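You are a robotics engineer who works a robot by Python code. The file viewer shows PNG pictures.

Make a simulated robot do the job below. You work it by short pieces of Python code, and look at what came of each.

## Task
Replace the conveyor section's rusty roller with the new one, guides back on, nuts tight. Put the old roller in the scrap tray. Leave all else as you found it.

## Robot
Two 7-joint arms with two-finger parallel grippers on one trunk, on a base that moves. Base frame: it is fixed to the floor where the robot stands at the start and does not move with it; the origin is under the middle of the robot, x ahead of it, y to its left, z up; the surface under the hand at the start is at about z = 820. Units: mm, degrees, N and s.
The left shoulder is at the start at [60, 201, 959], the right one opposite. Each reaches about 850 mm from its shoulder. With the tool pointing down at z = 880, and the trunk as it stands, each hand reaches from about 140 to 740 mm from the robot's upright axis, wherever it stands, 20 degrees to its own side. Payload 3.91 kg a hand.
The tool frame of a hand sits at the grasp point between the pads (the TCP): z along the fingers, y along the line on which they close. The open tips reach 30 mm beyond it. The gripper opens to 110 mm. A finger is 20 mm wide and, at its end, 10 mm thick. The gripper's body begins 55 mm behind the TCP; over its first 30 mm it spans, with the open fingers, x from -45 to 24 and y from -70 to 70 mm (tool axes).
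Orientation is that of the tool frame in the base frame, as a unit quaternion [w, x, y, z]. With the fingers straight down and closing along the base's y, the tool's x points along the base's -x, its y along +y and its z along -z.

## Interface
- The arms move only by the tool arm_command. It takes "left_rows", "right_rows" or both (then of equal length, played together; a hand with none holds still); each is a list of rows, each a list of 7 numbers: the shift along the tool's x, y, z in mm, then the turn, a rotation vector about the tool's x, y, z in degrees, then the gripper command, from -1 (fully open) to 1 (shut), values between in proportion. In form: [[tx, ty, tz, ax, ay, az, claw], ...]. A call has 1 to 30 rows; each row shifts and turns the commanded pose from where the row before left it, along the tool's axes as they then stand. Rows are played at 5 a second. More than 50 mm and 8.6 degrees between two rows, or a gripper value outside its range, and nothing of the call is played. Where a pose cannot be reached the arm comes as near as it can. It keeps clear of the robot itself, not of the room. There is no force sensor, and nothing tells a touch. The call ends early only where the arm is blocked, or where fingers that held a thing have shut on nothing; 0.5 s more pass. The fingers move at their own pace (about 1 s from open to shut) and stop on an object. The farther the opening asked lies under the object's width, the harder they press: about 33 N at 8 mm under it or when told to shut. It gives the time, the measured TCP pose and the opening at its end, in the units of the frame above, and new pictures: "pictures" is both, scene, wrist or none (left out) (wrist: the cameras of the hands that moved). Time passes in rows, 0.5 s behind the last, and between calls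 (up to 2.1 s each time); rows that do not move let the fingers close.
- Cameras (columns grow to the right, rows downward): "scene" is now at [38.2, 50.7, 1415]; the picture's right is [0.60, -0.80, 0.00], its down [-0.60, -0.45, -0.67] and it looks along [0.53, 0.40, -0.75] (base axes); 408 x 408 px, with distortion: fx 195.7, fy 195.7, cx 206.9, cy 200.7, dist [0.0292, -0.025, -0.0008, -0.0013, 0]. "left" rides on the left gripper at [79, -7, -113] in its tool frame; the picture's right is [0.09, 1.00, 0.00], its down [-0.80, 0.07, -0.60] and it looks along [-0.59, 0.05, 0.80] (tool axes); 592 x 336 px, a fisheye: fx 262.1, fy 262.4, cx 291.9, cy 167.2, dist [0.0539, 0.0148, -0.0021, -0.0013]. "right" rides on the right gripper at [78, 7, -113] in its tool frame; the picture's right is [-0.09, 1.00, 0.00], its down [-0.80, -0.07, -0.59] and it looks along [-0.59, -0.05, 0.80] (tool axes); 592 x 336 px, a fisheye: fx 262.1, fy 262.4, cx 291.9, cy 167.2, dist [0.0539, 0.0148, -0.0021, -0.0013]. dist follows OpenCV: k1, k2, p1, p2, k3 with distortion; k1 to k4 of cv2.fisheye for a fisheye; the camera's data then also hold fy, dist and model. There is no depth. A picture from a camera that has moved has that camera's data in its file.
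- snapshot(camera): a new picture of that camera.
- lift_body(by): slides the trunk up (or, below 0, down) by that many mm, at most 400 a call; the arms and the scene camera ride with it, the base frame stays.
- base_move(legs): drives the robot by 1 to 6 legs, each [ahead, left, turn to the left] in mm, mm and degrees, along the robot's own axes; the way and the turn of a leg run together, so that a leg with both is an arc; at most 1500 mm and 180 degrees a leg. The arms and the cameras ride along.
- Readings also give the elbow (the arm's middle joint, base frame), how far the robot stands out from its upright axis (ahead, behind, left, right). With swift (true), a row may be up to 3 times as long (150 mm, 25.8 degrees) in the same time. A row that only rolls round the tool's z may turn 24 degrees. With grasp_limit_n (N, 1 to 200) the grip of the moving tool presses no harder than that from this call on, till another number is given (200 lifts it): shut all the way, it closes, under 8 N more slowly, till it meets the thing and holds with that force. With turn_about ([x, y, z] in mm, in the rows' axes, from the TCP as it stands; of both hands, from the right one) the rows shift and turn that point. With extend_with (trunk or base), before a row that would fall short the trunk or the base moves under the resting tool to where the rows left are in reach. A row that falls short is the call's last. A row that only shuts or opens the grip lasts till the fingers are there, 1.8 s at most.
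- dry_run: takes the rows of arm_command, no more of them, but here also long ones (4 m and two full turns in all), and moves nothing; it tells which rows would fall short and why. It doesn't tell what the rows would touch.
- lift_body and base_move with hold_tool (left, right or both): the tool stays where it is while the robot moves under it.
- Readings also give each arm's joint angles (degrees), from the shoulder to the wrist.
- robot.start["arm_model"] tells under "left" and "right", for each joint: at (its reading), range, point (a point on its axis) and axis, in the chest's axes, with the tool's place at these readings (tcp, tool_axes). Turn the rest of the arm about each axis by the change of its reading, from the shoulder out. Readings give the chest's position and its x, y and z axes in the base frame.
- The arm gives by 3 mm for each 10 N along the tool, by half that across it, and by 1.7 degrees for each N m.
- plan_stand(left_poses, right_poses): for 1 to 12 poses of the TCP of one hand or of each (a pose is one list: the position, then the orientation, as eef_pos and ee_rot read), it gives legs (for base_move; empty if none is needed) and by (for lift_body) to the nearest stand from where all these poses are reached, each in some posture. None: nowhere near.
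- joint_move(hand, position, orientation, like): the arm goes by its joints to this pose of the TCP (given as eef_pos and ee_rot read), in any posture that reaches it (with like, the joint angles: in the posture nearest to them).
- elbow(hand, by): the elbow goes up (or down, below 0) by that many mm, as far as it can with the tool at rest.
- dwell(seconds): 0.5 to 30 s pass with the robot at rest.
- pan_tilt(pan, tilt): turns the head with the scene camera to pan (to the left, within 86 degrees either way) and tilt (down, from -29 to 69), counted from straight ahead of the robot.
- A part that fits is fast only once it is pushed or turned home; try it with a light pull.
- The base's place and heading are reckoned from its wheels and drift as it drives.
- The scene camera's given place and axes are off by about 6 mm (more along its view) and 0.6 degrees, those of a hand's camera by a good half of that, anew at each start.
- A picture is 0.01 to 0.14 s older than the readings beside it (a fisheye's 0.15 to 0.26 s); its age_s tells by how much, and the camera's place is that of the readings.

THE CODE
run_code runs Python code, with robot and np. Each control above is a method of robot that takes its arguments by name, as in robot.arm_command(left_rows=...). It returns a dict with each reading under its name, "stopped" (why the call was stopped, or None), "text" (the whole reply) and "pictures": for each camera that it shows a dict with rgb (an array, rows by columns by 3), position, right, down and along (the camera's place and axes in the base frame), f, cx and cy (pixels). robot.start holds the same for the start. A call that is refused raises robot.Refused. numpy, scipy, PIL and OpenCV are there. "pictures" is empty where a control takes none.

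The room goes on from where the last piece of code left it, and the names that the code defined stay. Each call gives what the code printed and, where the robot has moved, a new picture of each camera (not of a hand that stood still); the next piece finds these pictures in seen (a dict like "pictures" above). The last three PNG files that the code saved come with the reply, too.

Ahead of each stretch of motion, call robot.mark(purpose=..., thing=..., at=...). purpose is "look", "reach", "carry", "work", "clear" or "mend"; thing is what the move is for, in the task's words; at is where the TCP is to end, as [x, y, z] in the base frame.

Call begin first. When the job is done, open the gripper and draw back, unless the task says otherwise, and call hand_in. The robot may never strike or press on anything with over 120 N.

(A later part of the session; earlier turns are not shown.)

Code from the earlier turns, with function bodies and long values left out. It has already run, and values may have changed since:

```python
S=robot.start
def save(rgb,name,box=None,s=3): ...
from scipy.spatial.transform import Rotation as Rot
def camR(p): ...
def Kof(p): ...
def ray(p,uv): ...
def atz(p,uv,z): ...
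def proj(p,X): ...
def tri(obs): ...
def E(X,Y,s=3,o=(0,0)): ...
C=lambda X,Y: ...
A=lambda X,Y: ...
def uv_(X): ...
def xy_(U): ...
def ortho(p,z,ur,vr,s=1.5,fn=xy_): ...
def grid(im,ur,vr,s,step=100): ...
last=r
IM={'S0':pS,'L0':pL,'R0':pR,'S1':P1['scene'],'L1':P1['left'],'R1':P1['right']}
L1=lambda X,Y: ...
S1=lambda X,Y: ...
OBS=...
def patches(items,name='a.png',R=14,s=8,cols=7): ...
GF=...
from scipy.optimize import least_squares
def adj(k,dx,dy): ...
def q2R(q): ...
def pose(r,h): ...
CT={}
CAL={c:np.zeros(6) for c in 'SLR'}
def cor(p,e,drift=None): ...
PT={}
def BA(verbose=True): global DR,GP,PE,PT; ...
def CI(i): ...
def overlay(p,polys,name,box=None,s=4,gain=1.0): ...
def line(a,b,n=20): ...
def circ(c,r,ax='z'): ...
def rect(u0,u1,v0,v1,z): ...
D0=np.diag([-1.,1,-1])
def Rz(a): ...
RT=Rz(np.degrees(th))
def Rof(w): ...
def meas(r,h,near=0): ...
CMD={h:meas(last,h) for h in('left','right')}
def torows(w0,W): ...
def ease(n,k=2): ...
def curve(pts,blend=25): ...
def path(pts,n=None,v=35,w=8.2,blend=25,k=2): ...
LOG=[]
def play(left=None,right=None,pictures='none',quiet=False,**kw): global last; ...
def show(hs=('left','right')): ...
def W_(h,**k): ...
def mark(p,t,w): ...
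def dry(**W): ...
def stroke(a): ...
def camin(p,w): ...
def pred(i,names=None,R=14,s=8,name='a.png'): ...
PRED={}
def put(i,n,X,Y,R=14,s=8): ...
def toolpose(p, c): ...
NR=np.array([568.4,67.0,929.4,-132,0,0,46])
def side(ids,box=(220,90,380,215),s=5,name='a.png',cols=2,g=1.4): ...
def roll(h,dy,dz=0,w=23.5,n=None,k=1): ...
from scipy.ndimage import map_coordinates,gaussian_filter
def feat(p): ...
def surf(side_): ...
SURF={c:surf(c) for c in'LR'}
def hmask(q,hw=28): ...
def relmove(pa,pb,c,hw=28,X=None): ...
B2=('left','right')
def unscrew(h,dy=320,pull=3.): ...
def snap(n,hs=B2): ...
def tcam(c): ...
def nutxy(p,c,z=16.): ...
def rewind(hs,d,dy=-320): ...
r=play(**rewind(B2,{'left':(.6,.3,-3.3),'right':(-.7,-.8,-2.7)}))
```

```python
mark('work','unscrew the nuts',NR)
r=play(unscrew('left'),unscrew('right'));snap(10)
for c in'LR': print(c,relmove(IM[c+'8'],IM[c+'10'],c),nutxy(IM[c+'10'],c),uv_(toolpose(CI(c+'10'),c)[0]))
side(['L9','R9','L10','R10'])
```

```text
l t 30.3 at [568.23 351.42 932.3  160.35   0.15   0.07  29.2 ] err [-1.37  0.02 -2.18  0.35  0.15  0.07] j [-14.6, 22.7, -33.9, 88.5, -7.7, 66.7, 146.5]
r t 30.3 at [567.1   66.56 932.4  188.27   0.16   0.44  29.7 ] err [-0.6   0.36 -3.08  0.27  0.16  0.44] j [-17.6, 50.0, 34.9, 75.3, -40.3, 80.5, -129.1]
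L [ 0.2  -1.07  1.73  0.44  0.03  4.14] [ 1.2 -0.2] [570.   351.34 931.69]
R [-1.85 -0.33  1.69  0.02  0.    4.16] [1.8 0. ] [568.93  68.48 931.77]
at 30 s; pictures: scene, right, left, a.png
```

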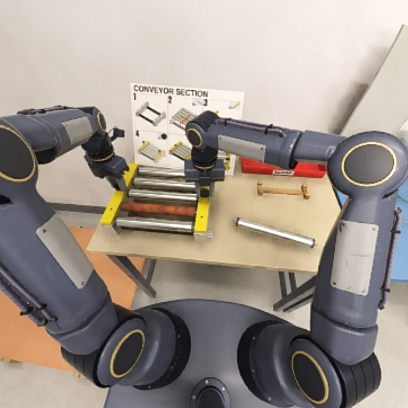

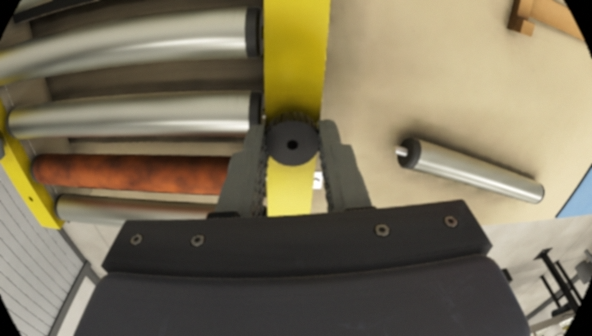

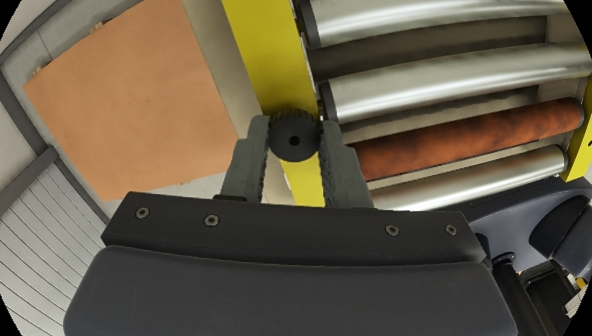

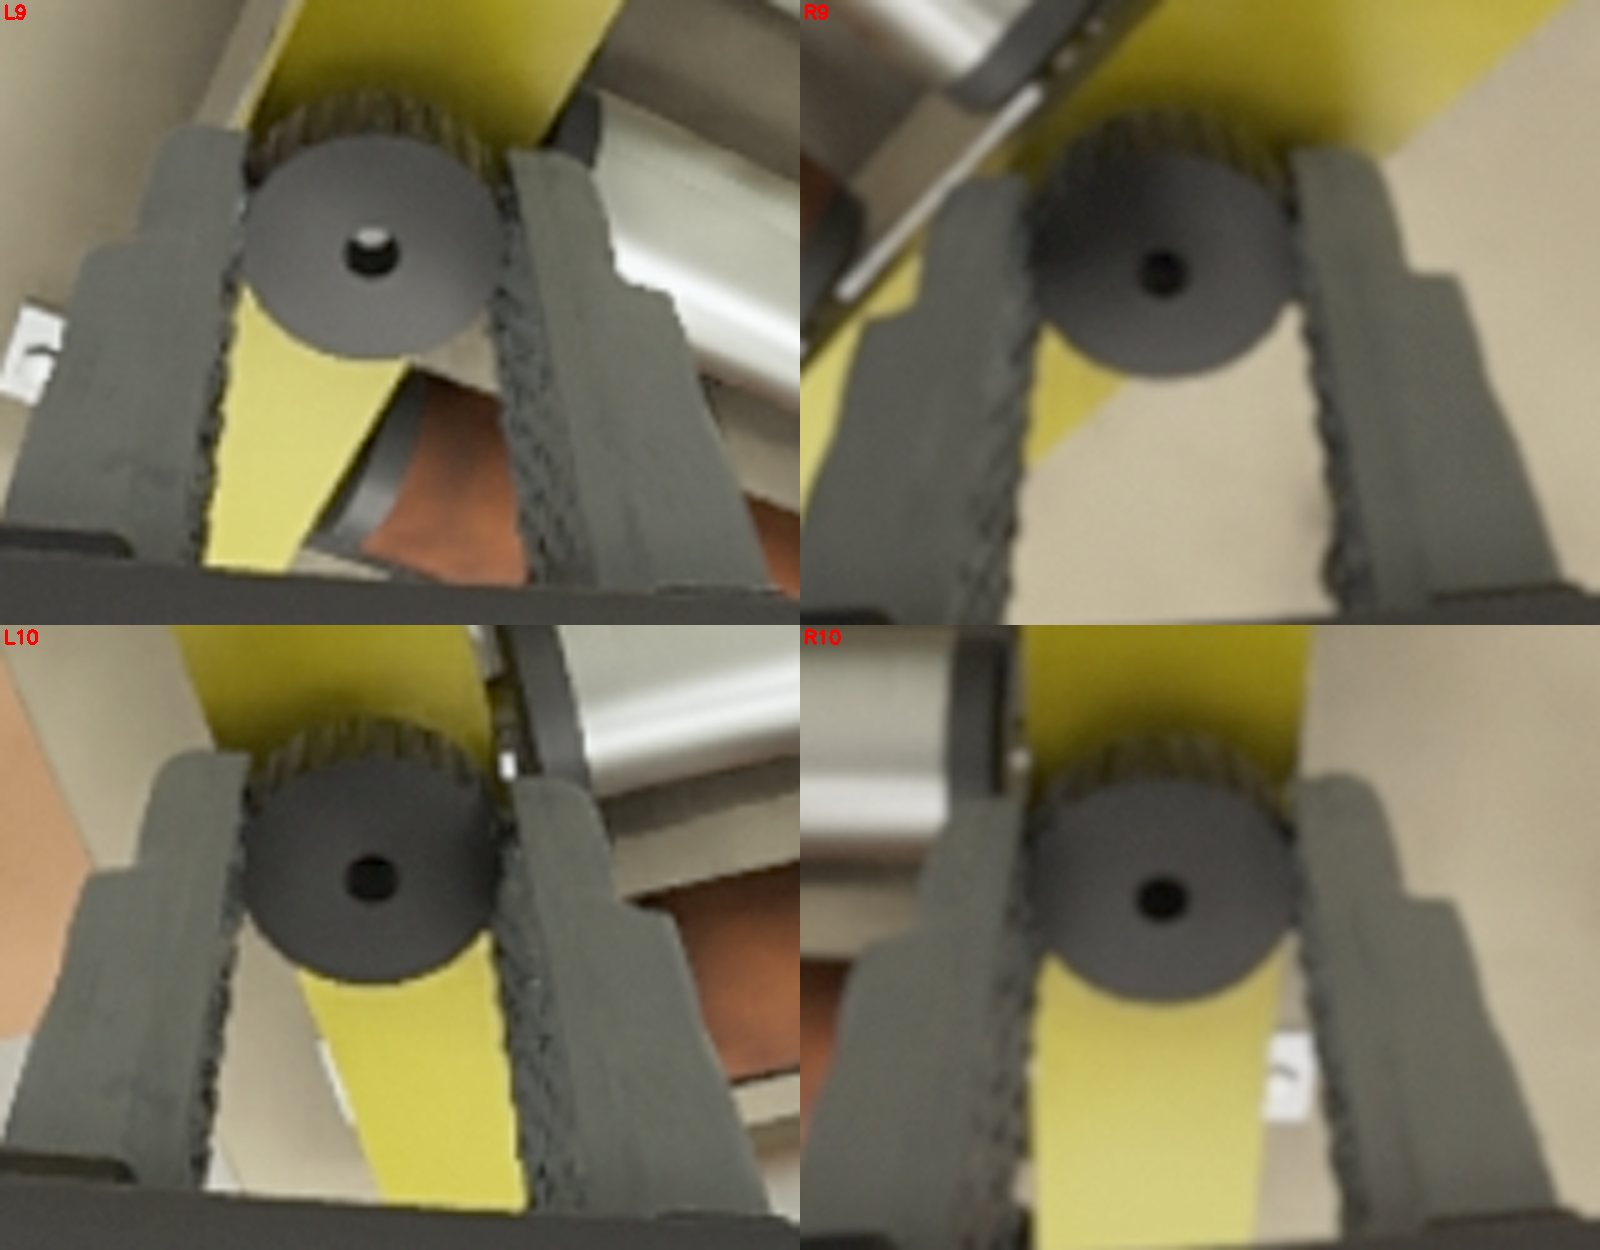

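```python
IM['L11']=seen['left'];IM['R11']=seen['right'];snap(12)
def yawof(p,c):
    Rm=RT.T@toolpose(cor(p,CAL[c]),c)[1]@D0;return np.degrees(np.arctan2(Rm[1,0],Rm[0,0]))
for c in'LR':
    for n in(7,8,10,11,12): print(c,n,relmove(IM[c+'5'],IM[c+str(n)],c),round(yawof(IM[c+str(n)],c),2),IM[c+str(n)]['age_s'])
side(['L5','R5','L8','R8','L12','R12'],box=(0,0,592,230),s=1.5,g=1)
```

```text
L 7 [-1.11  0.87  0.9  -0.19  0.   -2.26] 160.04 0.199
L 8 [-1.09  0.86  1.03 -0.19  0.   -2.25] 160.04 0.199
L 10 [-0.65 -0.21  3.4   0.2   0.01  1.89] 160.35 0.181
L 11 [-0.66 -0.21  3.36  0.2   0.01  1.88] 160.35 0.181
L 12 [-0.66 -0.22  3.4   0.2   0.01  1.89] 160.35 0.181
R 7 [ 1.64  0.2  -0.01 -0.02 -0.   -2.41] -171.61 0.212
R 8 [ 1.64  0.2   0.01 -0.02 -0.   -2.4 ] -171.61 0.212
R 10 [-0.05 -0.01  1.56  0.   -0.    1.75] -171.61 0.228
R 11 [-0.08 -0.02  1.55 -0.    0.    1.76] -171.61 0.228
R 12 [-0.04  0.01  1.55  0.    0.    1.73] -171.61 0.228
at 30 s; pictures: a.png
```

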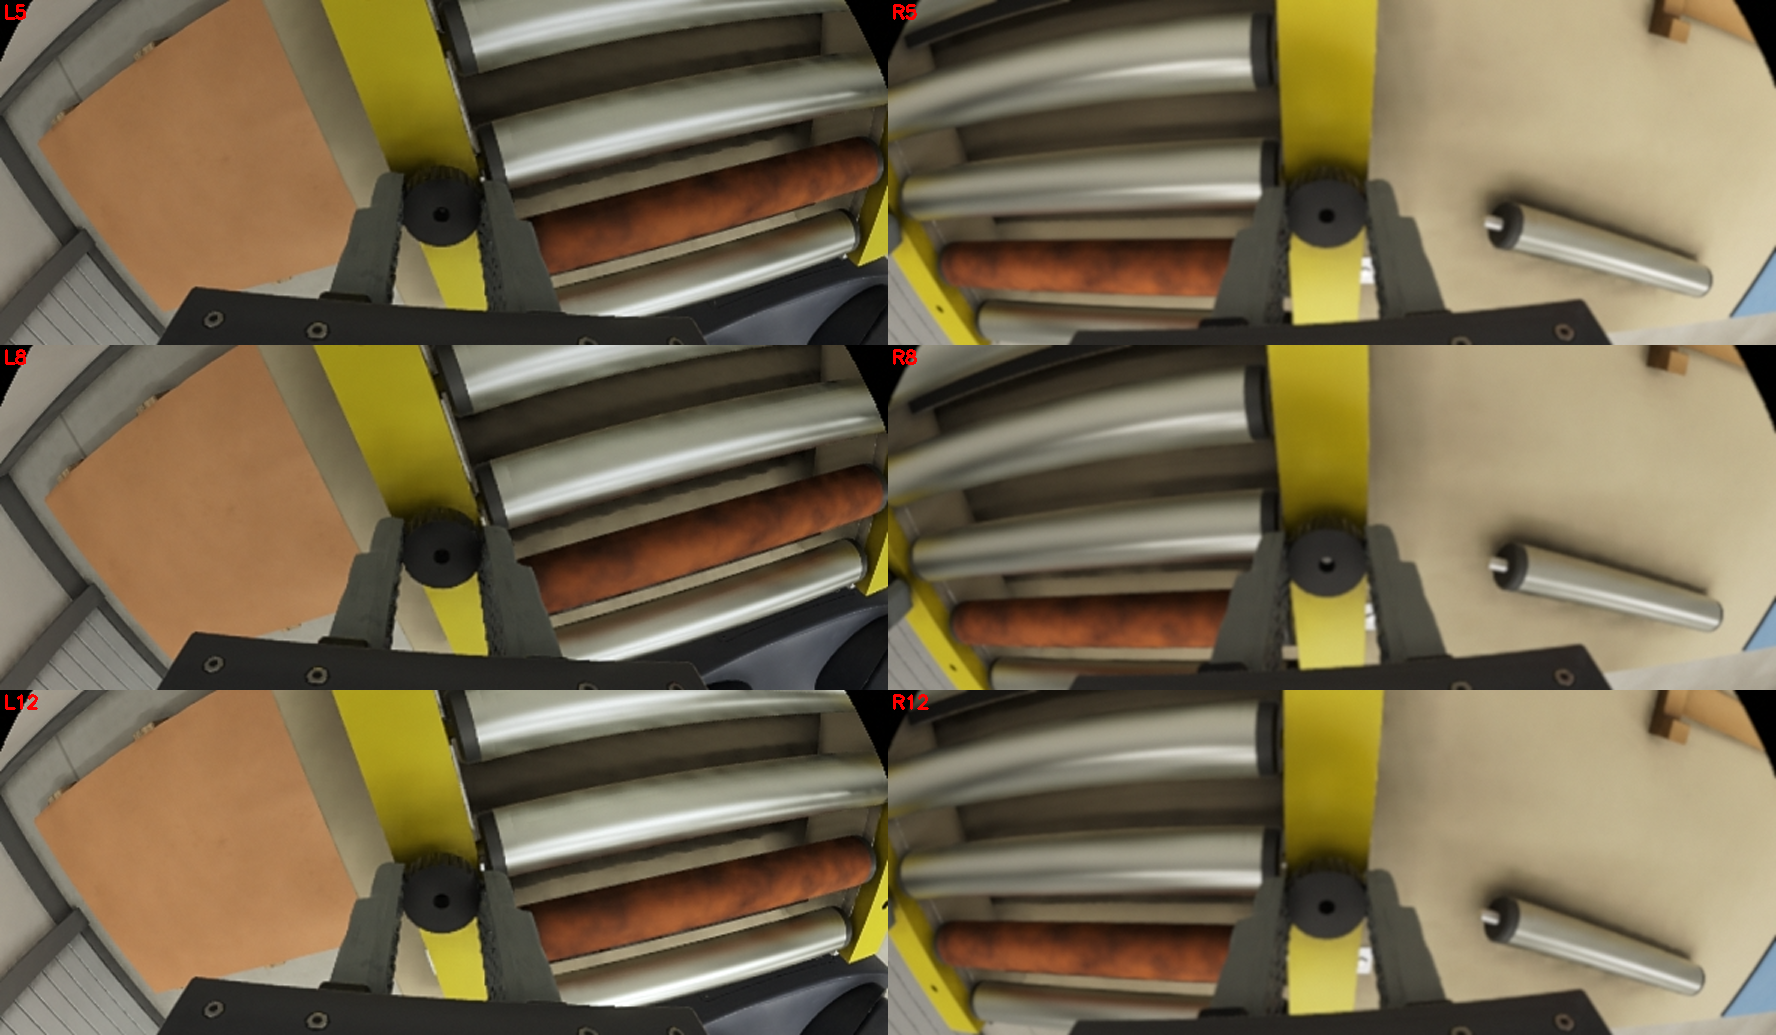

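```python
NS={'left':3,'right':3}
def est(h,p):
    m=meas(last,h,CMD[h][3]);return (m[:3]+uv_(toolpose(cor(p,CAL[h[0].upper()]),h[0].upper())[0]))/2
pull=3
mark('work','unscrew the nuts',NR)
for it in range(2):
    r=play(**rewind(B2,{'left':(0,0,-pull-(.5 if it==0 else 0)),'right':((.4,.4,-pull) if it==0 else (0,0,-pull))}),quiet=True);snap('a')
    ra={c:relmove(IM[c+'4'],IM[c+'a'],c) for c in'LR'};ea={h:est(h,IM[h[0].upper()+'a']) for h in B2}
    pull=4
    r=play(unscrew('left',pull=pull),unscrew('right',pull=pull),quiet=True);snap('b');free=False
    for h in B2:
        c=h[0].upper();NS[h]+=1;rb=relmove(IM[c+'10'],IM[c+'b'],c);rise=rb[2]+{'L':4.1,'R':2.3}[c]-ra[c][2];e=est(h,IM[c+'b'])
        print(NS[h],c,'grip',ra[c][:3],nutxy(IM[c+'a'],c),nutxy(IM[c+'b'],c),'rise %.1f %.1f'%(rise,e[2]-ea[h][2]),'err',e-CMD[h][:3])
        free|=(rise+e[2]-ea[h][2])/2>2.4
    if free: break
side(['La','Ra','Lb','Rb'])
```

```text
4 L grip [-0.98 -0.34  5.21] [2. 0.] [ 2.2 -0.4] rise 0.2 0.6 err [-1.62  0.81 -2.36]
4 R grip [0.39 0.5  3.03] [2.2 0.2] [2.  0.2] rise 0.8 1.4 err [ 0.28  1.47 -2.99]
5 L grip [-0.65 -0.24  5.67] [1.4 0. ] [ 1.6 -0.2] rise 3.3 3.5 err [-1.29 -0.09  0.48]
5 R grip [0.04 0.26 2.41] [1.6 0. ] [1.8 0. ] rise 6.1 5.4 err [ 0.43 -0.23  0.22]
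at 47 s; pictures: scene, right, left, a.png
```

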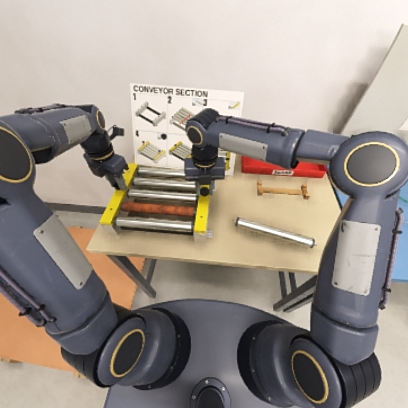

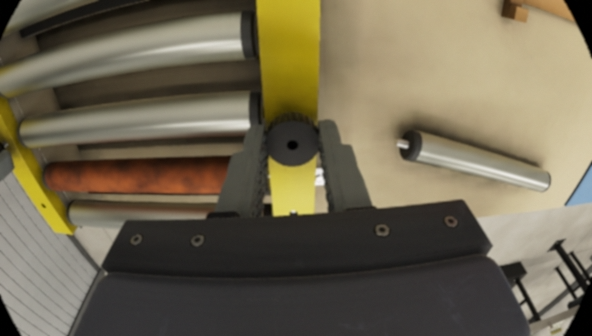

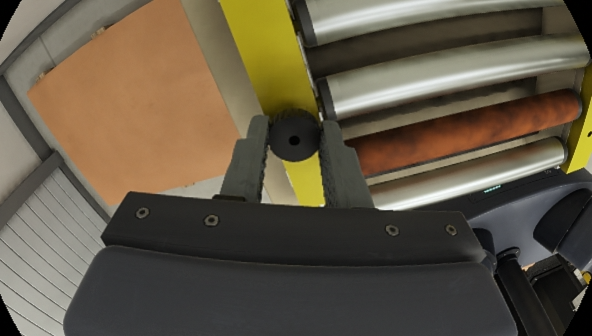

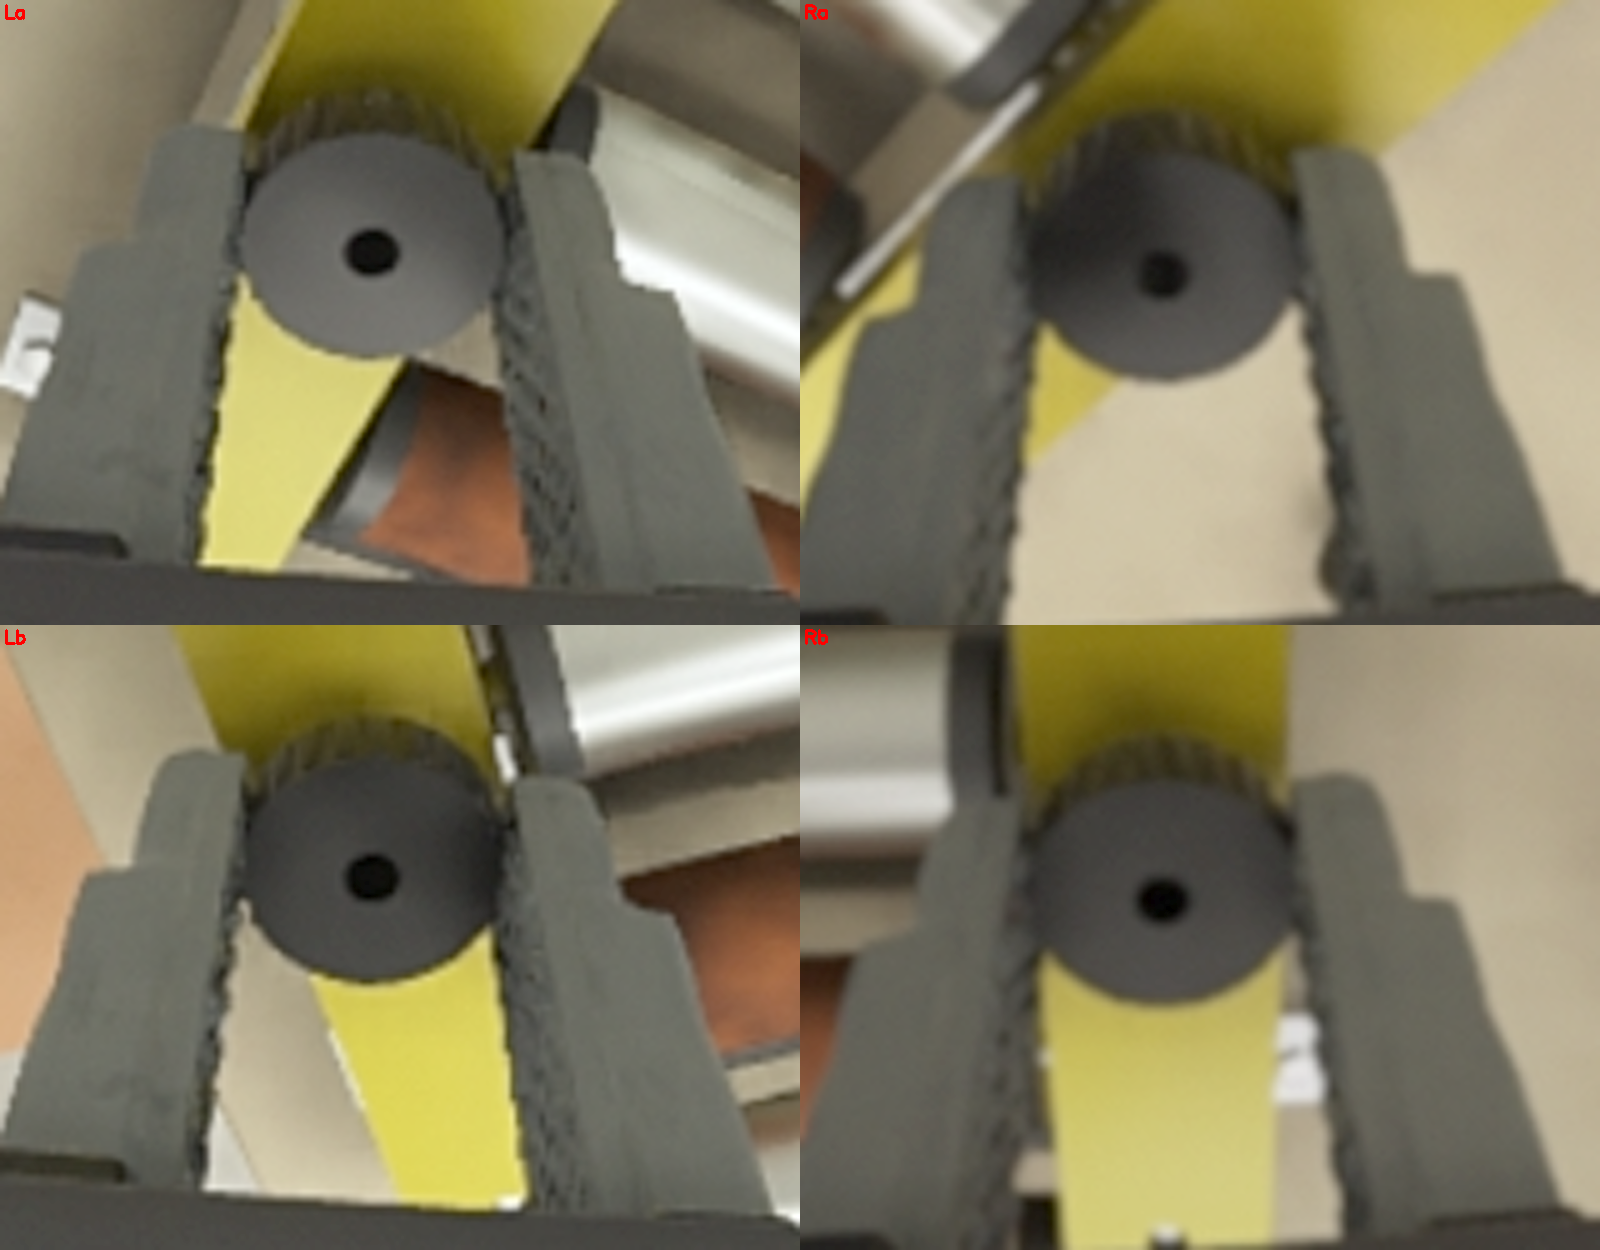

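```python
FREE={h:CMD[h].copy() for h in B2};print(FREE)
IM['L13']=IM['La'];IM['R13']=IM['Ra'];IM['L14']=IM['Lb'];IM['R14']=IM['Rb']
mark('carry','the nuts',W_('right',dz=22))
up=lambda h:[W_(h,dz=d) for d in(2,5,9,13,18,22,22)]
r=play(up('left'),up('right'));snap(15)
side(['L15','R15'])
for c in'LR':print(nutxy(IM[c+'15'],c))
PT['tc']=xy_([380,418,822]);PT['br1']=xy_([474,386,825])
patches([(CI(i),proj(CI(i),PT['tc']),i) for i in['L1','L2','S0','S1']],'b.png',R=20,s=8,cols=4)
for i in['L1','L2','S0','S1']:PRED[(i,'tc')]=proj(CI(i),PT['tc'])
```

```text
{'left': array([569.6 , 351.4 , 936.76, 160.  ,   0.  ,   0.  ,   0.  ]), 'right': array([568.1 ,  66.6 , 938.26, 188.  ,   0.  ,   0.  ,   0.  ])}
l t 48.3 at [568.39 351.57 960.9  159.89   0.15   0.07  29.6 ] err [-1.21  0.17  2.14 -0.11  0.15  0.07] j [-15.0, 20.8, -32.9, 85.6, -8.8, 71.3, 146.7]
r t 48.3 at [568.88  66.2  959.9  188.27   0.35   0.08  30.7 ] err [ 0.78 -0.4  -0.36  0.27  0.35  0.08] j [-18.0, 48.9, 36.7, 72.3, -40.1, 84.5, -129.6]
[ 3.4 -0.4]
[4.6 1. ]
at 48 s; pictures: scene, right, left, a.png, b.png
```

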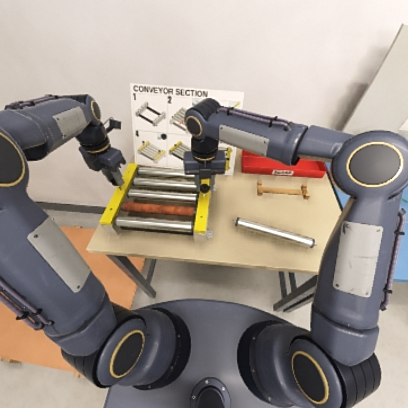

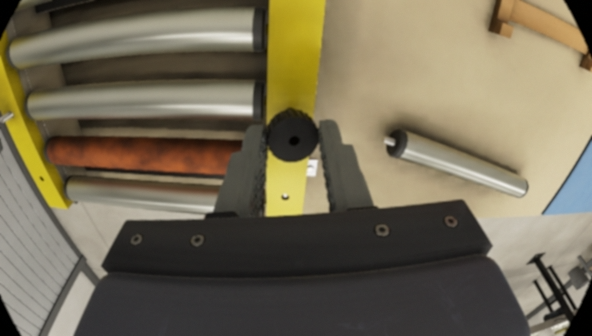

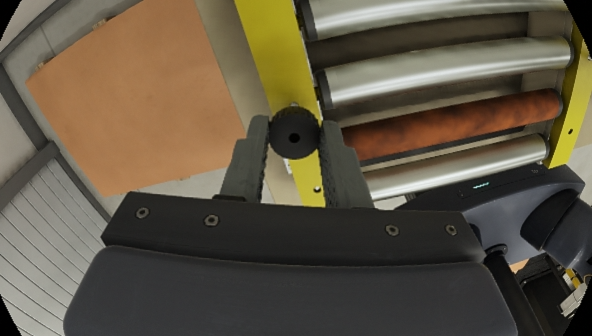

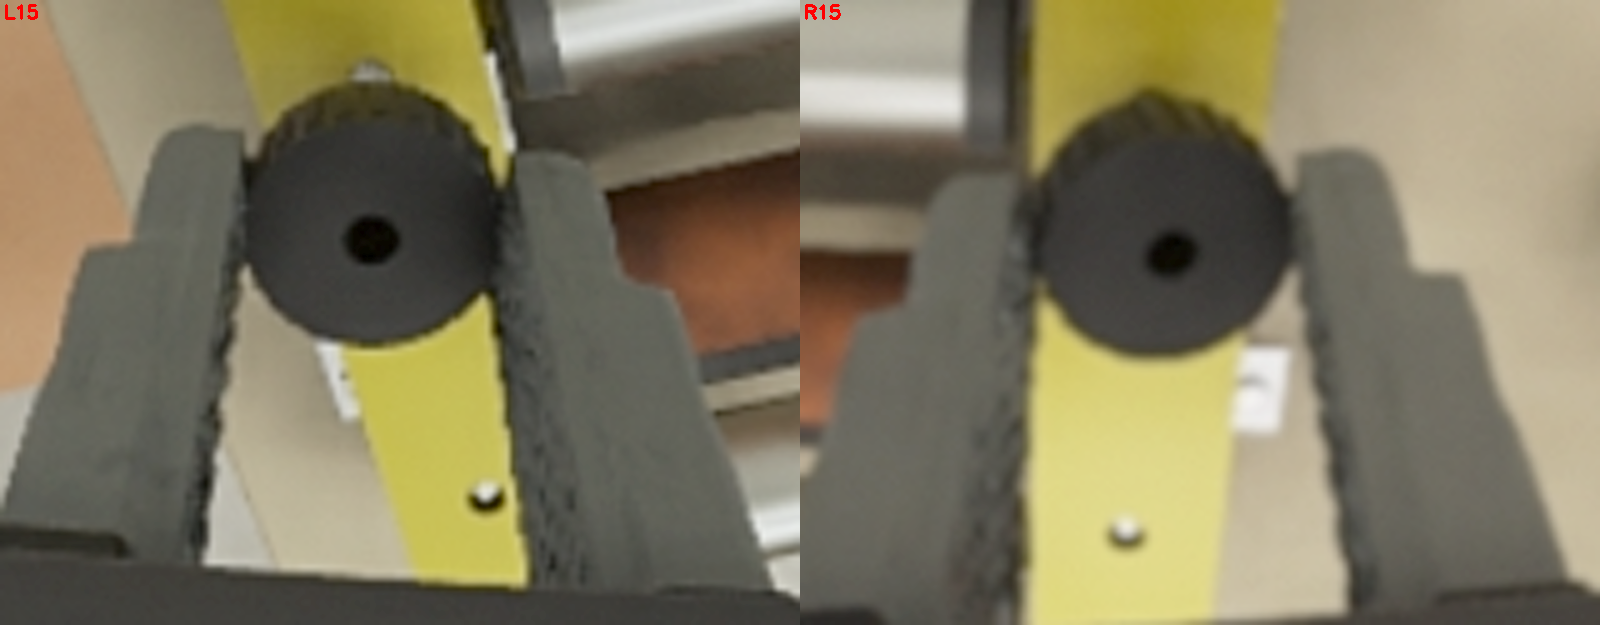

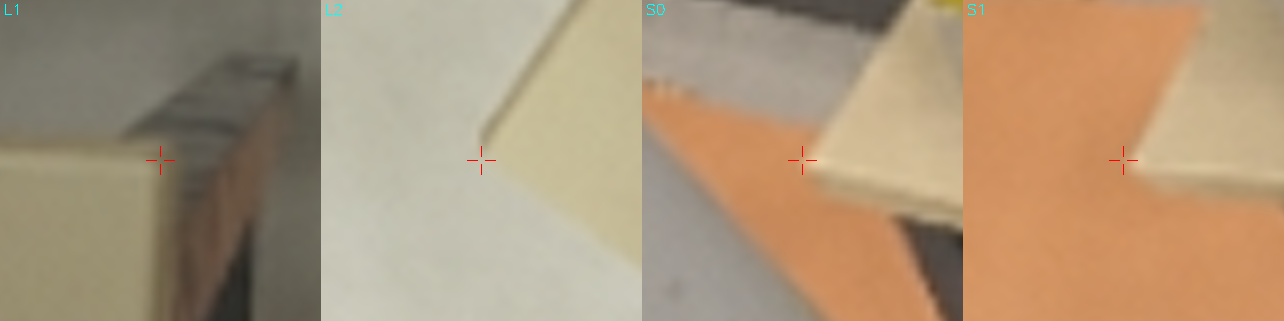

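```python
put('L1','tc',160,146,R=20);put('L2','tc',479,152,R=20);put('S0','tc',803,163,R=20);put('S1','tc',1127,165,R=20)
pred(['L15','R15','L3','R3'],['hLn','hRn','hLf','hRf','cRni','cLni','cLno','cRfo'])
side(['L2','L3','L1','L15'],box=(170,70,350,200),s=4,name='b.png',g=1)
```

```text
at 48 s; pictures: a.png, b.png
```

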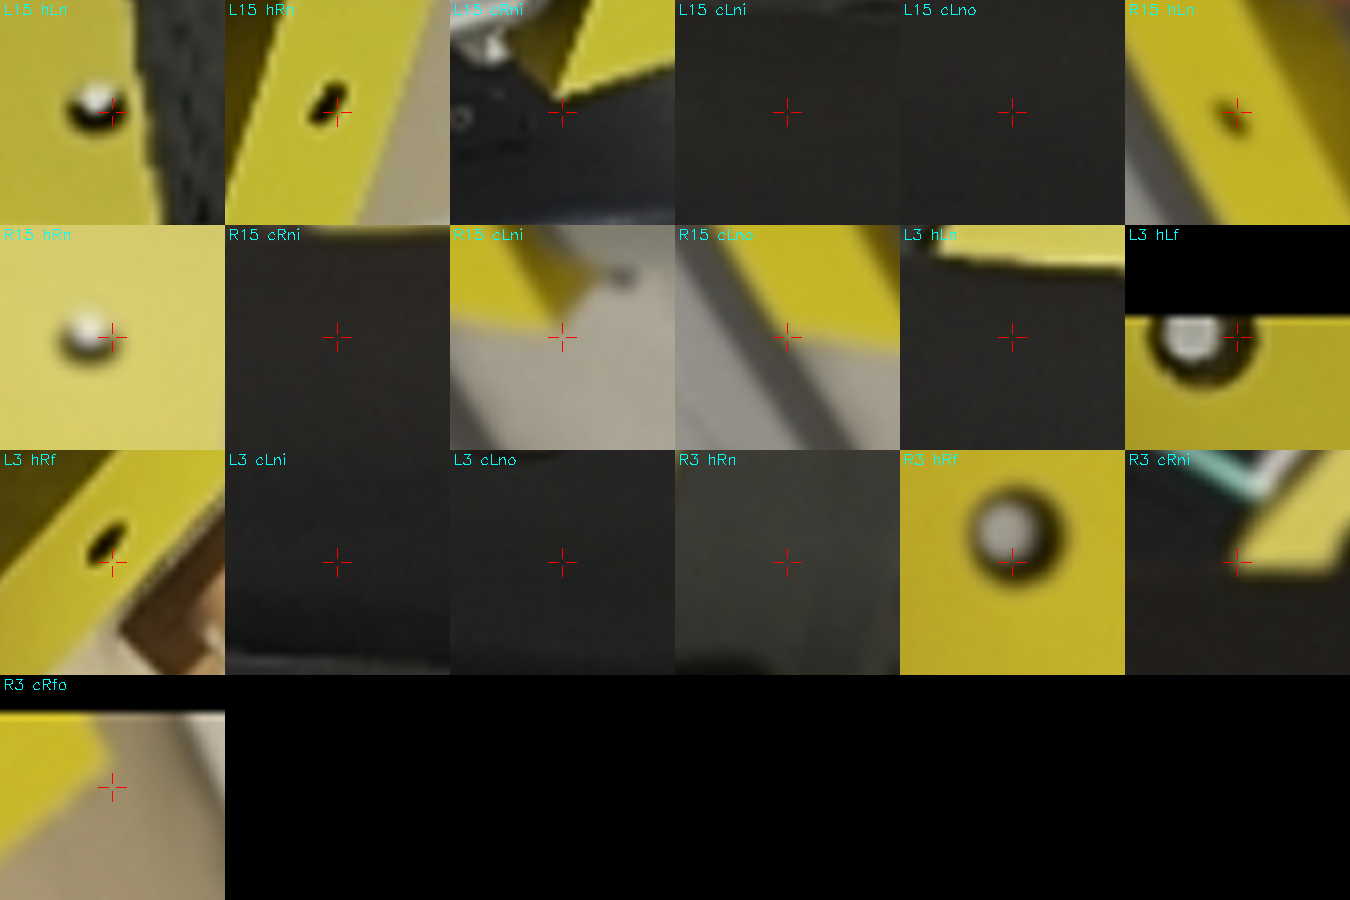

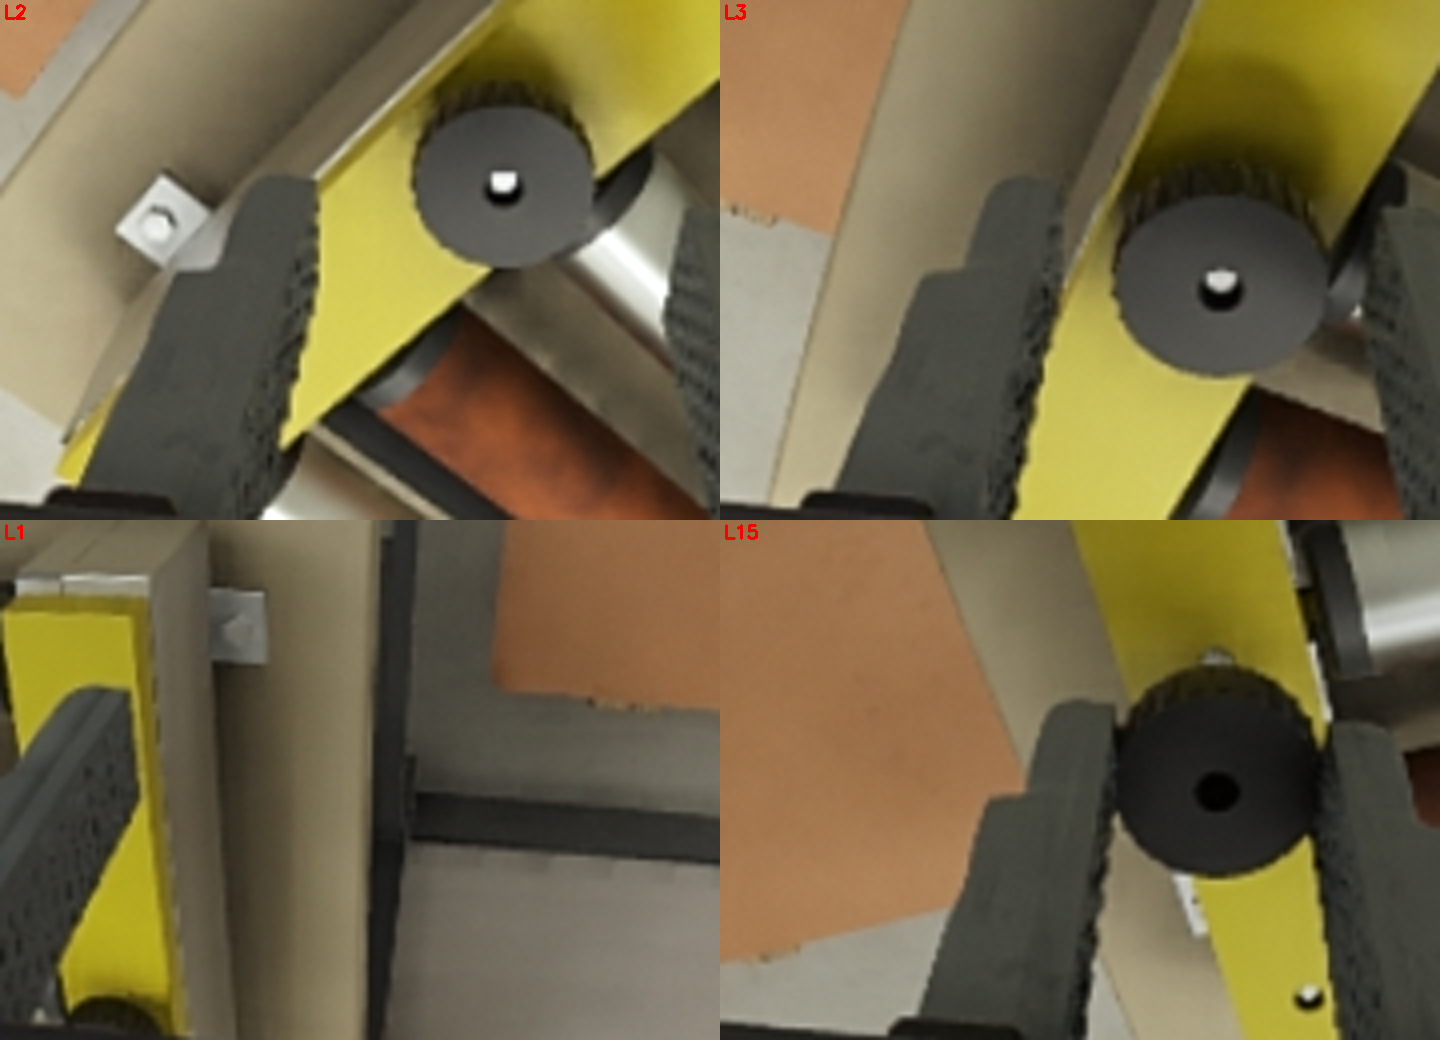

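```python
put('L15','hLn',97,110);put('L15','hRn',328,104);put('L15','cRni',556,98);put('R15','hLn',1232,118);put('R15','hRn',90,341);put('R15','cLni',556,331);put('R15','cLno',783,338)
Q=lambda X,Y:E(X%720,Y%520,4,(170,70))
OBS[('L2','br1')]=Q(163,172);OBS[('L1','br1')]=Q(267,664);OBS[('L2','br2')]=Q(115,230);OBS[('L1','br2')]=Q(264,591)
import inspect
def BA(verbose=True):
    global PT,DR,GP,PE
    names=sorted({k[1] for k in OBS if sum(1 for j in OBS if j[1]==k[1])>=2})
    ims=sorted({k[0] for k in OBS})
    X0=[PT[n] if n in PT else tri([(IM[k[0]],v) for k,v in OBS.items() if k[1]==n])[0] for n in names]
    x0=np.r_[np.zeros(21),[22,45,-60,22,23,-60,8,30,0],np.ravel(X0),np.zeros(6*len(ims))]
    byim={i:[(names.index(k[1]),v) for k,v in OBS.items() if k[0]==i and k[1] in names] for i in ims}
    gi=[i for i,n in enumerate(names) if n[:2] in('cL','cR','hL','hR')]
    def f(x,show=False):
        cal={c:x[6*i:6*i+6] for i,c in enumerate('SLR')};dr=x[18:21];g=x[21:30];X=x[30:30+3*len(names)].reshape(-1,3);pe=x[30+3*len(names):].reshape(-1,6)
        res=[cal['S']/[4,4,8,.45,.45,.45],cal['L']/[2,2,3,.25,.25,.25],cal['R']/[2,2,3,.25,.25,.25],dr/[3,3,.5],[(g[7]-30)/1.5,(g[8])/1.0],(pe/[.7,.7,.7,.16,.16,.16]).ravel(),(X[gi,2]-X[gi,2].mean())/.2]
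        for j,i in enumerate(ims):
            if not byim[i]: continue
            p=cor(IM[i],cal[i[0]]+pe[j],dr if i[1:]=='0' else None)
            d=proj(p,X[[a for a,b in byim[i]]]).reshape(-1,2)-np.array([b for a,b in byim[i]])
            if show: print(i,'rms %.2f'%np.sqrt((d**2).mean()),[(names[a],dd.round(1).tolist()) for (a,b),dd in zip(byim[i],d) if np.abs(dd).max()>.8],pe[j])
            res.append(d.ravel()/.35)
        for c,w in(('L',55),('R',54.9)):
            w=w+g[8]
            G=np.array([[g[0],-g[1],g[2]],[g[3],-g[4],g[5]],[g[3],g[4],g[5]],[g[0],g[1],g[2]],[g[6],-w,g[7]],[-g[6],-w,g[7]],[g[6],w,g[7]],[-g[6],w,g[7]]])
            d=proj(cor(CT[c],cal[c]),G)-np.array(list(GF[c].values()))
            if show: print(c,'grip',d.round(1).tolist())
            res.append((d/np.array([1.]*4+[1.]*4)[:,None]).ravel())
        return np.concatenate(res)
    s=least_squares(f,x0,loss='soft_l1',f_scale=2)
    x=s.x; sd=np.sqrt(np.diag(np.linalg.pinv(s.jac.T@s.jac)))
    for i,c in enumerate('SLR'): CAL[c]=x[6*i:6*i+6]
    DR=x[18:21];GP=x[21:30];PT={n:x[30+3*i:33+3*i] for i,n in enumerate(names)}
    PE=dict(zip(ims,x[30+3*len(names):].reshape(-1,6)))
    if verbose:
        f(x,True);print(CAL,'sd',sd[6:18],'drift',DR,'grip',GP)
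        for i,n in enumerate(names): print(n,'uv',uv_(PT[n]),'sd',sd[30+3*i:33+3*i])
# better nominal mount from all reading/picture pairs
for h,c in(('left','L'),('right','R')):
    o=[]
    for rr in [S]+[l[0] for l in LOG]:
        if h in rr['pictures']:
            pp=rr['pictures'][h];t,Rm=pose(rr,h); o.append((Rm.T@(pp['position']-t),Rm.T@camR(pp)))
    t=np.mean([a for a,b in o],0);Rc=Rot.from_matrix(np.mean([b for a,b in o],0)).as_matrix();print(h,len(o),t,np.std([a for a,b in o],0),Rc.T.round(4).tolist())
    nom=np.array([79,-7,-113.] if c=='L' else [78,7,-113.])
    CT[c].update(position=nom+np.clip((t-nom)*.5,-.4,.4),right=Rc[:,0],down=Rc[:,1],along=Rc[:,2])
BA()
```

```text
left 7 [  79.19   -6.57 -111.92] [0.66 0.81 0.96] [[0.0879, 0.9961, 0.0003], [-0.8002, 0.0708, -0.5956], [-0.5933, 0.0521, 0.8033]]
right 7 [  79.79    6.81 -113.07] [1.03 0.86 0.47] [[-0.0883, 0.9961, -0.0002], [-0.8012, -0.0711, -0.5942], [-0.5919, -0.0522, 0.8043]]
L0 rms 0.28 [] [ 0.02  0.24 -0.68 -0.04 -0.04 -0.01]
L1 rms 0.15 [] [-0.06  0.92  0.14 -0.13 -0.08  0.02]
L15 rms 0.13 [] [ 0.43  0.38  0.04 -0.07  0.06  0.06]
L2 rms 0.12 [] [-0.63 -0.61  0.46  0.02  0.06 -0.23]
R0 rms 0.29 [] [ 0.14  0.23 -0.13 -0.04  0.    0.09]
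R1 rms 0.22 [] [-0.16  0.27 -0.62  0.02 -0.01 -0.05]
R15 rms 0.20 [] [ 0.53 -0.1  -0.17  0.03  0.07  0.05]
R2 rms 0.19 [] [-0.23 -1.08  1.59  0.15  0.01 -0.03]
S0 rms 0.28 [] [ 0.06 -0.02 -0.02  0.03  0.05  0.01]
S1 rms 0.27 [] [-0.15  0.    0.1  -0.06 -0.04  0.01]
L grip [[0.2, 0.1], [-0.1, -0.1], [-0.2, 0.2], [-0.1, 0.3], [-0.3, -0.4], [1.0, -1.9], [0.1, -0.2], [-0.1, 0.1]]
R grip [[-0.1, -0.0], [-0.3, 0.3], [-0.2, -0.3], [0.1, -0.3], [-0.1, 0.1], [0.5, 0.6], [0.6, 0.3], [-0.4, 0.1]]
{'S': array([-3.23, -0.66, 14.71, -0.23,  0.1 ,  0.18]), 'L': array([-1.66,  0.98,  2.07, -0.13,  0.1 , -0.03]), 'R': array([-0.7 , -1.76,  3.76,  0.14,  0.18,  0.08])} sd [0.36 0.87 1.34 0.14 0.1  0.1  0.31 0.87 1.33 0.14 0.11 0.1 ] drift [-0.31  1.77 -0.25] grip [ 22.68  46.49 -65.06  22.22  25.69 -64.68   9.58  28.21   0.98]
br1 uv [481.89 387.51 824.62] sd [0.67 0.64 1.75]
br2 uv [458.06 387.09 824.4 ] sd [0.68 0.64 1.75]
cLfi uv [699.23 334.03 894.82] sd [0.71 0.67 1.54]
cLni uv [440.17 334.84 894.67] sd [0.57 0.51 1.54]
cLno uv [439.68 368.74 894.85] sd [0.6  0.52 1.54]
cRfi uv [698.6   84.11 894.77] sd [0.82 0.7  1.54]
cRfo uv [698.39  49.93 894.7 ] sd [0.85 0.66 1.54]
cRni uv [439.31  85.28 894.78] sd [0.56 0.62 1.53]
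cRno uv [438.65  51.16 894.71] sd [0.7  0.71 1.54]
hLf uv [652.53 350.98 894.71] sd [0.6  0.62 1.54]
hLn uv [486.79 351.61 894.61] sd [0.55 0.51 1.53]
hRf uv [651.61  67.23 894.74] sd [0.68 0.59 1.54]
hRn uv [486.11  67.8  894.62] sd [0.5  0.53 1.53]
nL uv [569.51 351.33 912.01] sd [0.52 0.54 1.54]
nR uv [569.09  67.47 912.02] sd [0.52 0.55 1.55]
tc uv [379.5  418.51 818.38] sd [0.76 0.69 1.8 ]
at 48 s; pictures: none, as the robot has not moved
```

```python
TL=np.array([413,290,855.3,12,0,0,0.]);TR=np.array([445,-8,855.3,182,0,0,0.])
pl=path([CMD['left'],W_(TL,z=962,y=70),W_(TL,z=925,y=25),W_(TL,dz=10)],blend=35,k=1)
pr=path([CMD['right'],W_(TR,z=962),W_(TR,dz=10)],n=len(pl),blend=35,k=1)
pl+=[W_(TL,dz=d) for d in(5,2,0,0)];pr+=[W_(TR,dz=d) for d in(5,2,0,0)]
print(np.array(pl)[:,:4])
r=dry(left=pl,right=pr)
if 'every row is in reach' in r['text']:
    mark('carry','the nuts',TR)
    r=play(pl,pr);snap(16);side(['L16','R16'])
    for h in B2: print(est(h,IM[h[0].upper()+'16']),nutxy(IM[h[0].upper()+'16'],h[0].upper()))
```

```text
[[562.8  348.73 958.9  156.09]
 [549.2  343.4  959.18 148.28]
 [535.6  338.07 959.46 140.46]
 [522.   332.74 959.74 132.65]
 [508.41 327.41 960.02 124.83]
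 [494.81 322.07 960.31 117.02]
 [481.21 316.74 960.59 109.2 ]
 [467.61 311.41 960.87 101.38]
 [454.01 306.08 961.15  93.57]
 [440.69 300.86 961.29  85.75]
 [429.91 296.63 960.19  77.94]
 [422.06 293.55 957.63  70.12]
 [416.79 291.49 953.8   62.31]
 [413.86 290.34 948.82  54.49]
 [413.   290.   942.78  46.68]
 [413.   290.   935.3   38.86]
 [413.   290.   925.34  31.05]
 [413.   290.   910.57  23.23]
 [413.   290.   881.98  15.63]
 [413.   290.   865.3   12.  ]
 [413.   290.   860.3   12.  ]
 [413.   290.   857.3   12.  ]
 [413.   290.   855.3   12.  ]
 [413.   290.   855.3   12.  ]]
every row is in reach
l t 53.2 at [410.79 288.42 858.9   12.19  -0.22   0.13  29.6 ] err [-2.21 -1.58  3.6   0.19 -0.22  0.13] j [-18.1, 4.0, -29.2, 128.4, -24.3, 46.9, 17.8]
r t 53.2 at [445.89  -7.53 859.   182.16   0.42  -0.3   29.7 ] err [ 0.89  0.47  3.7   0.16  0.42 -0.3 ] j [-9.9, 36.0, 34.6, 113.6, -41.5, 58.0, -111.2]
[411.54 288.79 858.44] [ 3.  -0.2]
[445.81  -7.78 858.72] [3.4 0.4]
at 53 s; pictures: scene, right, left, a.png
```

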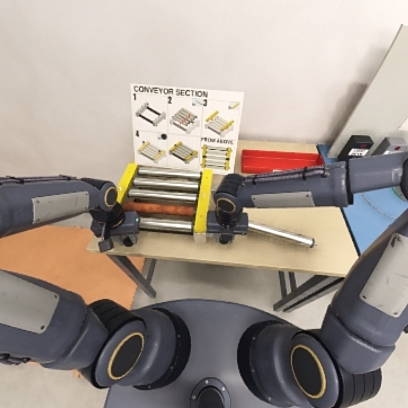

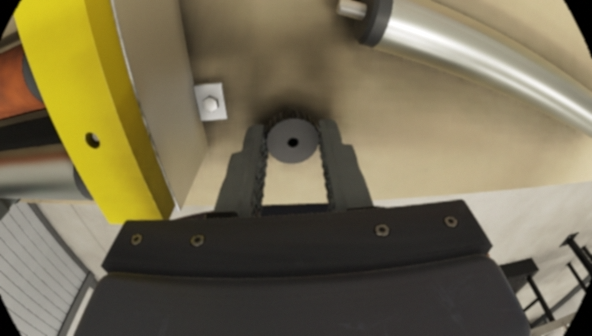

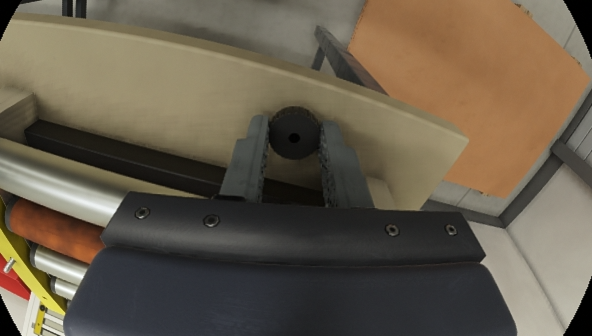

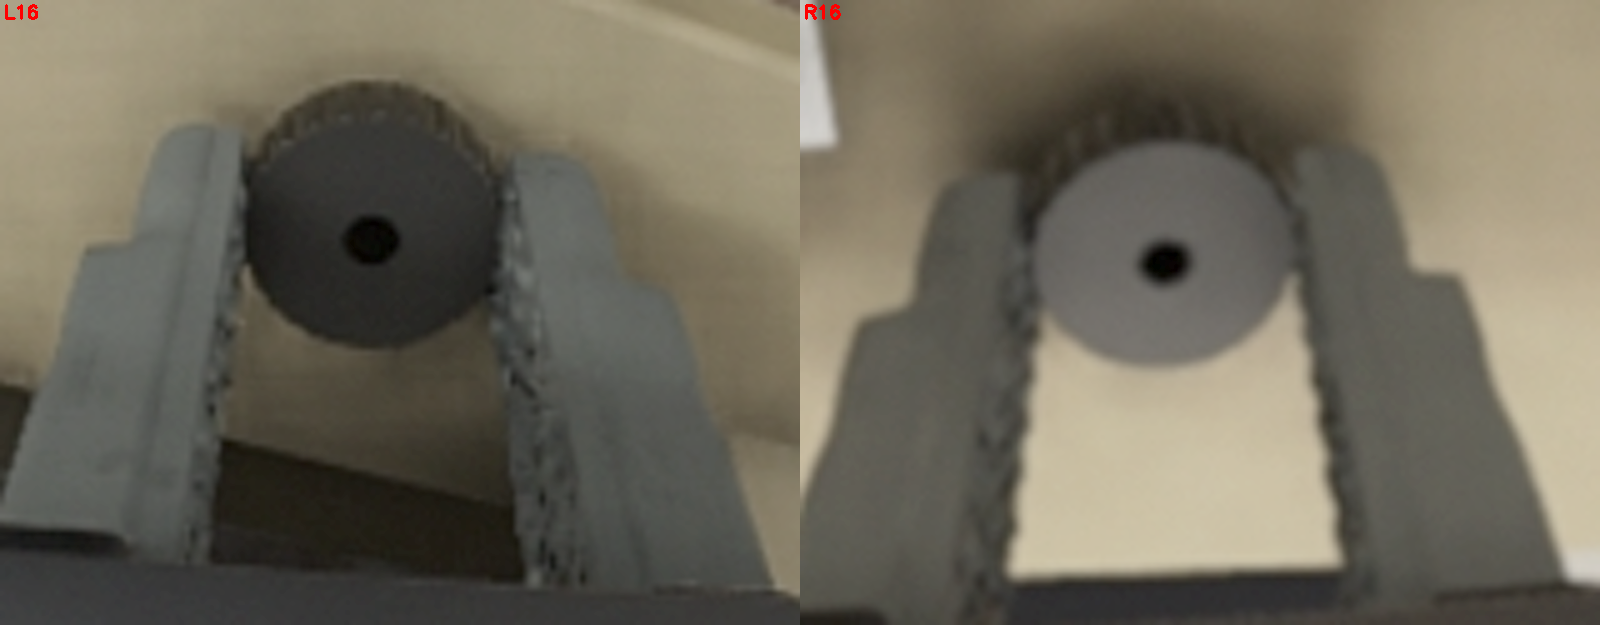

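```python
mark('clear','the nuts',TR)
r=play([W_('left',dz=-1.5),W_('left',dz=-1.5,o=48)],[W_('right',dz=1),W_('right',dz=1,o=48)]);snap(17)
NUTP={h:CMD[h].copy() for h in B2}
for h in B2: print(est(h,IM[h[0].upper()+'17']),nutxy(IM[h[0].upper()+'17'],h[0].upper()))
side(['L17','R17'])
```

```text
l t 55.2 at [411.8  288.25 855.    11.61   0.11  -0.01  47.5 ] err [-1.2  -1.75  1.2  -0.39  0.11 -0.01] j [-18.0, 4.3, -29.3, 129.0, -25.2, 45.9, 18.0]
r t 55.2 at [445.7  -10.56 854.8  182.16   0.32  -0.17  47.6 ] err [ 0.7  -2.56 -1.5   0.16  0.32 -0.17] j [-9.9, 36.1, 34.4, 114.2, -41.9, 57.4, -110.9]
[411.51 289.16 854.33] [ 0.  -0.6]
[446.44  -9.48 854.51] [ 1.4 -2. ]
at 55 s; pictures: scene, right, left, a.png
```

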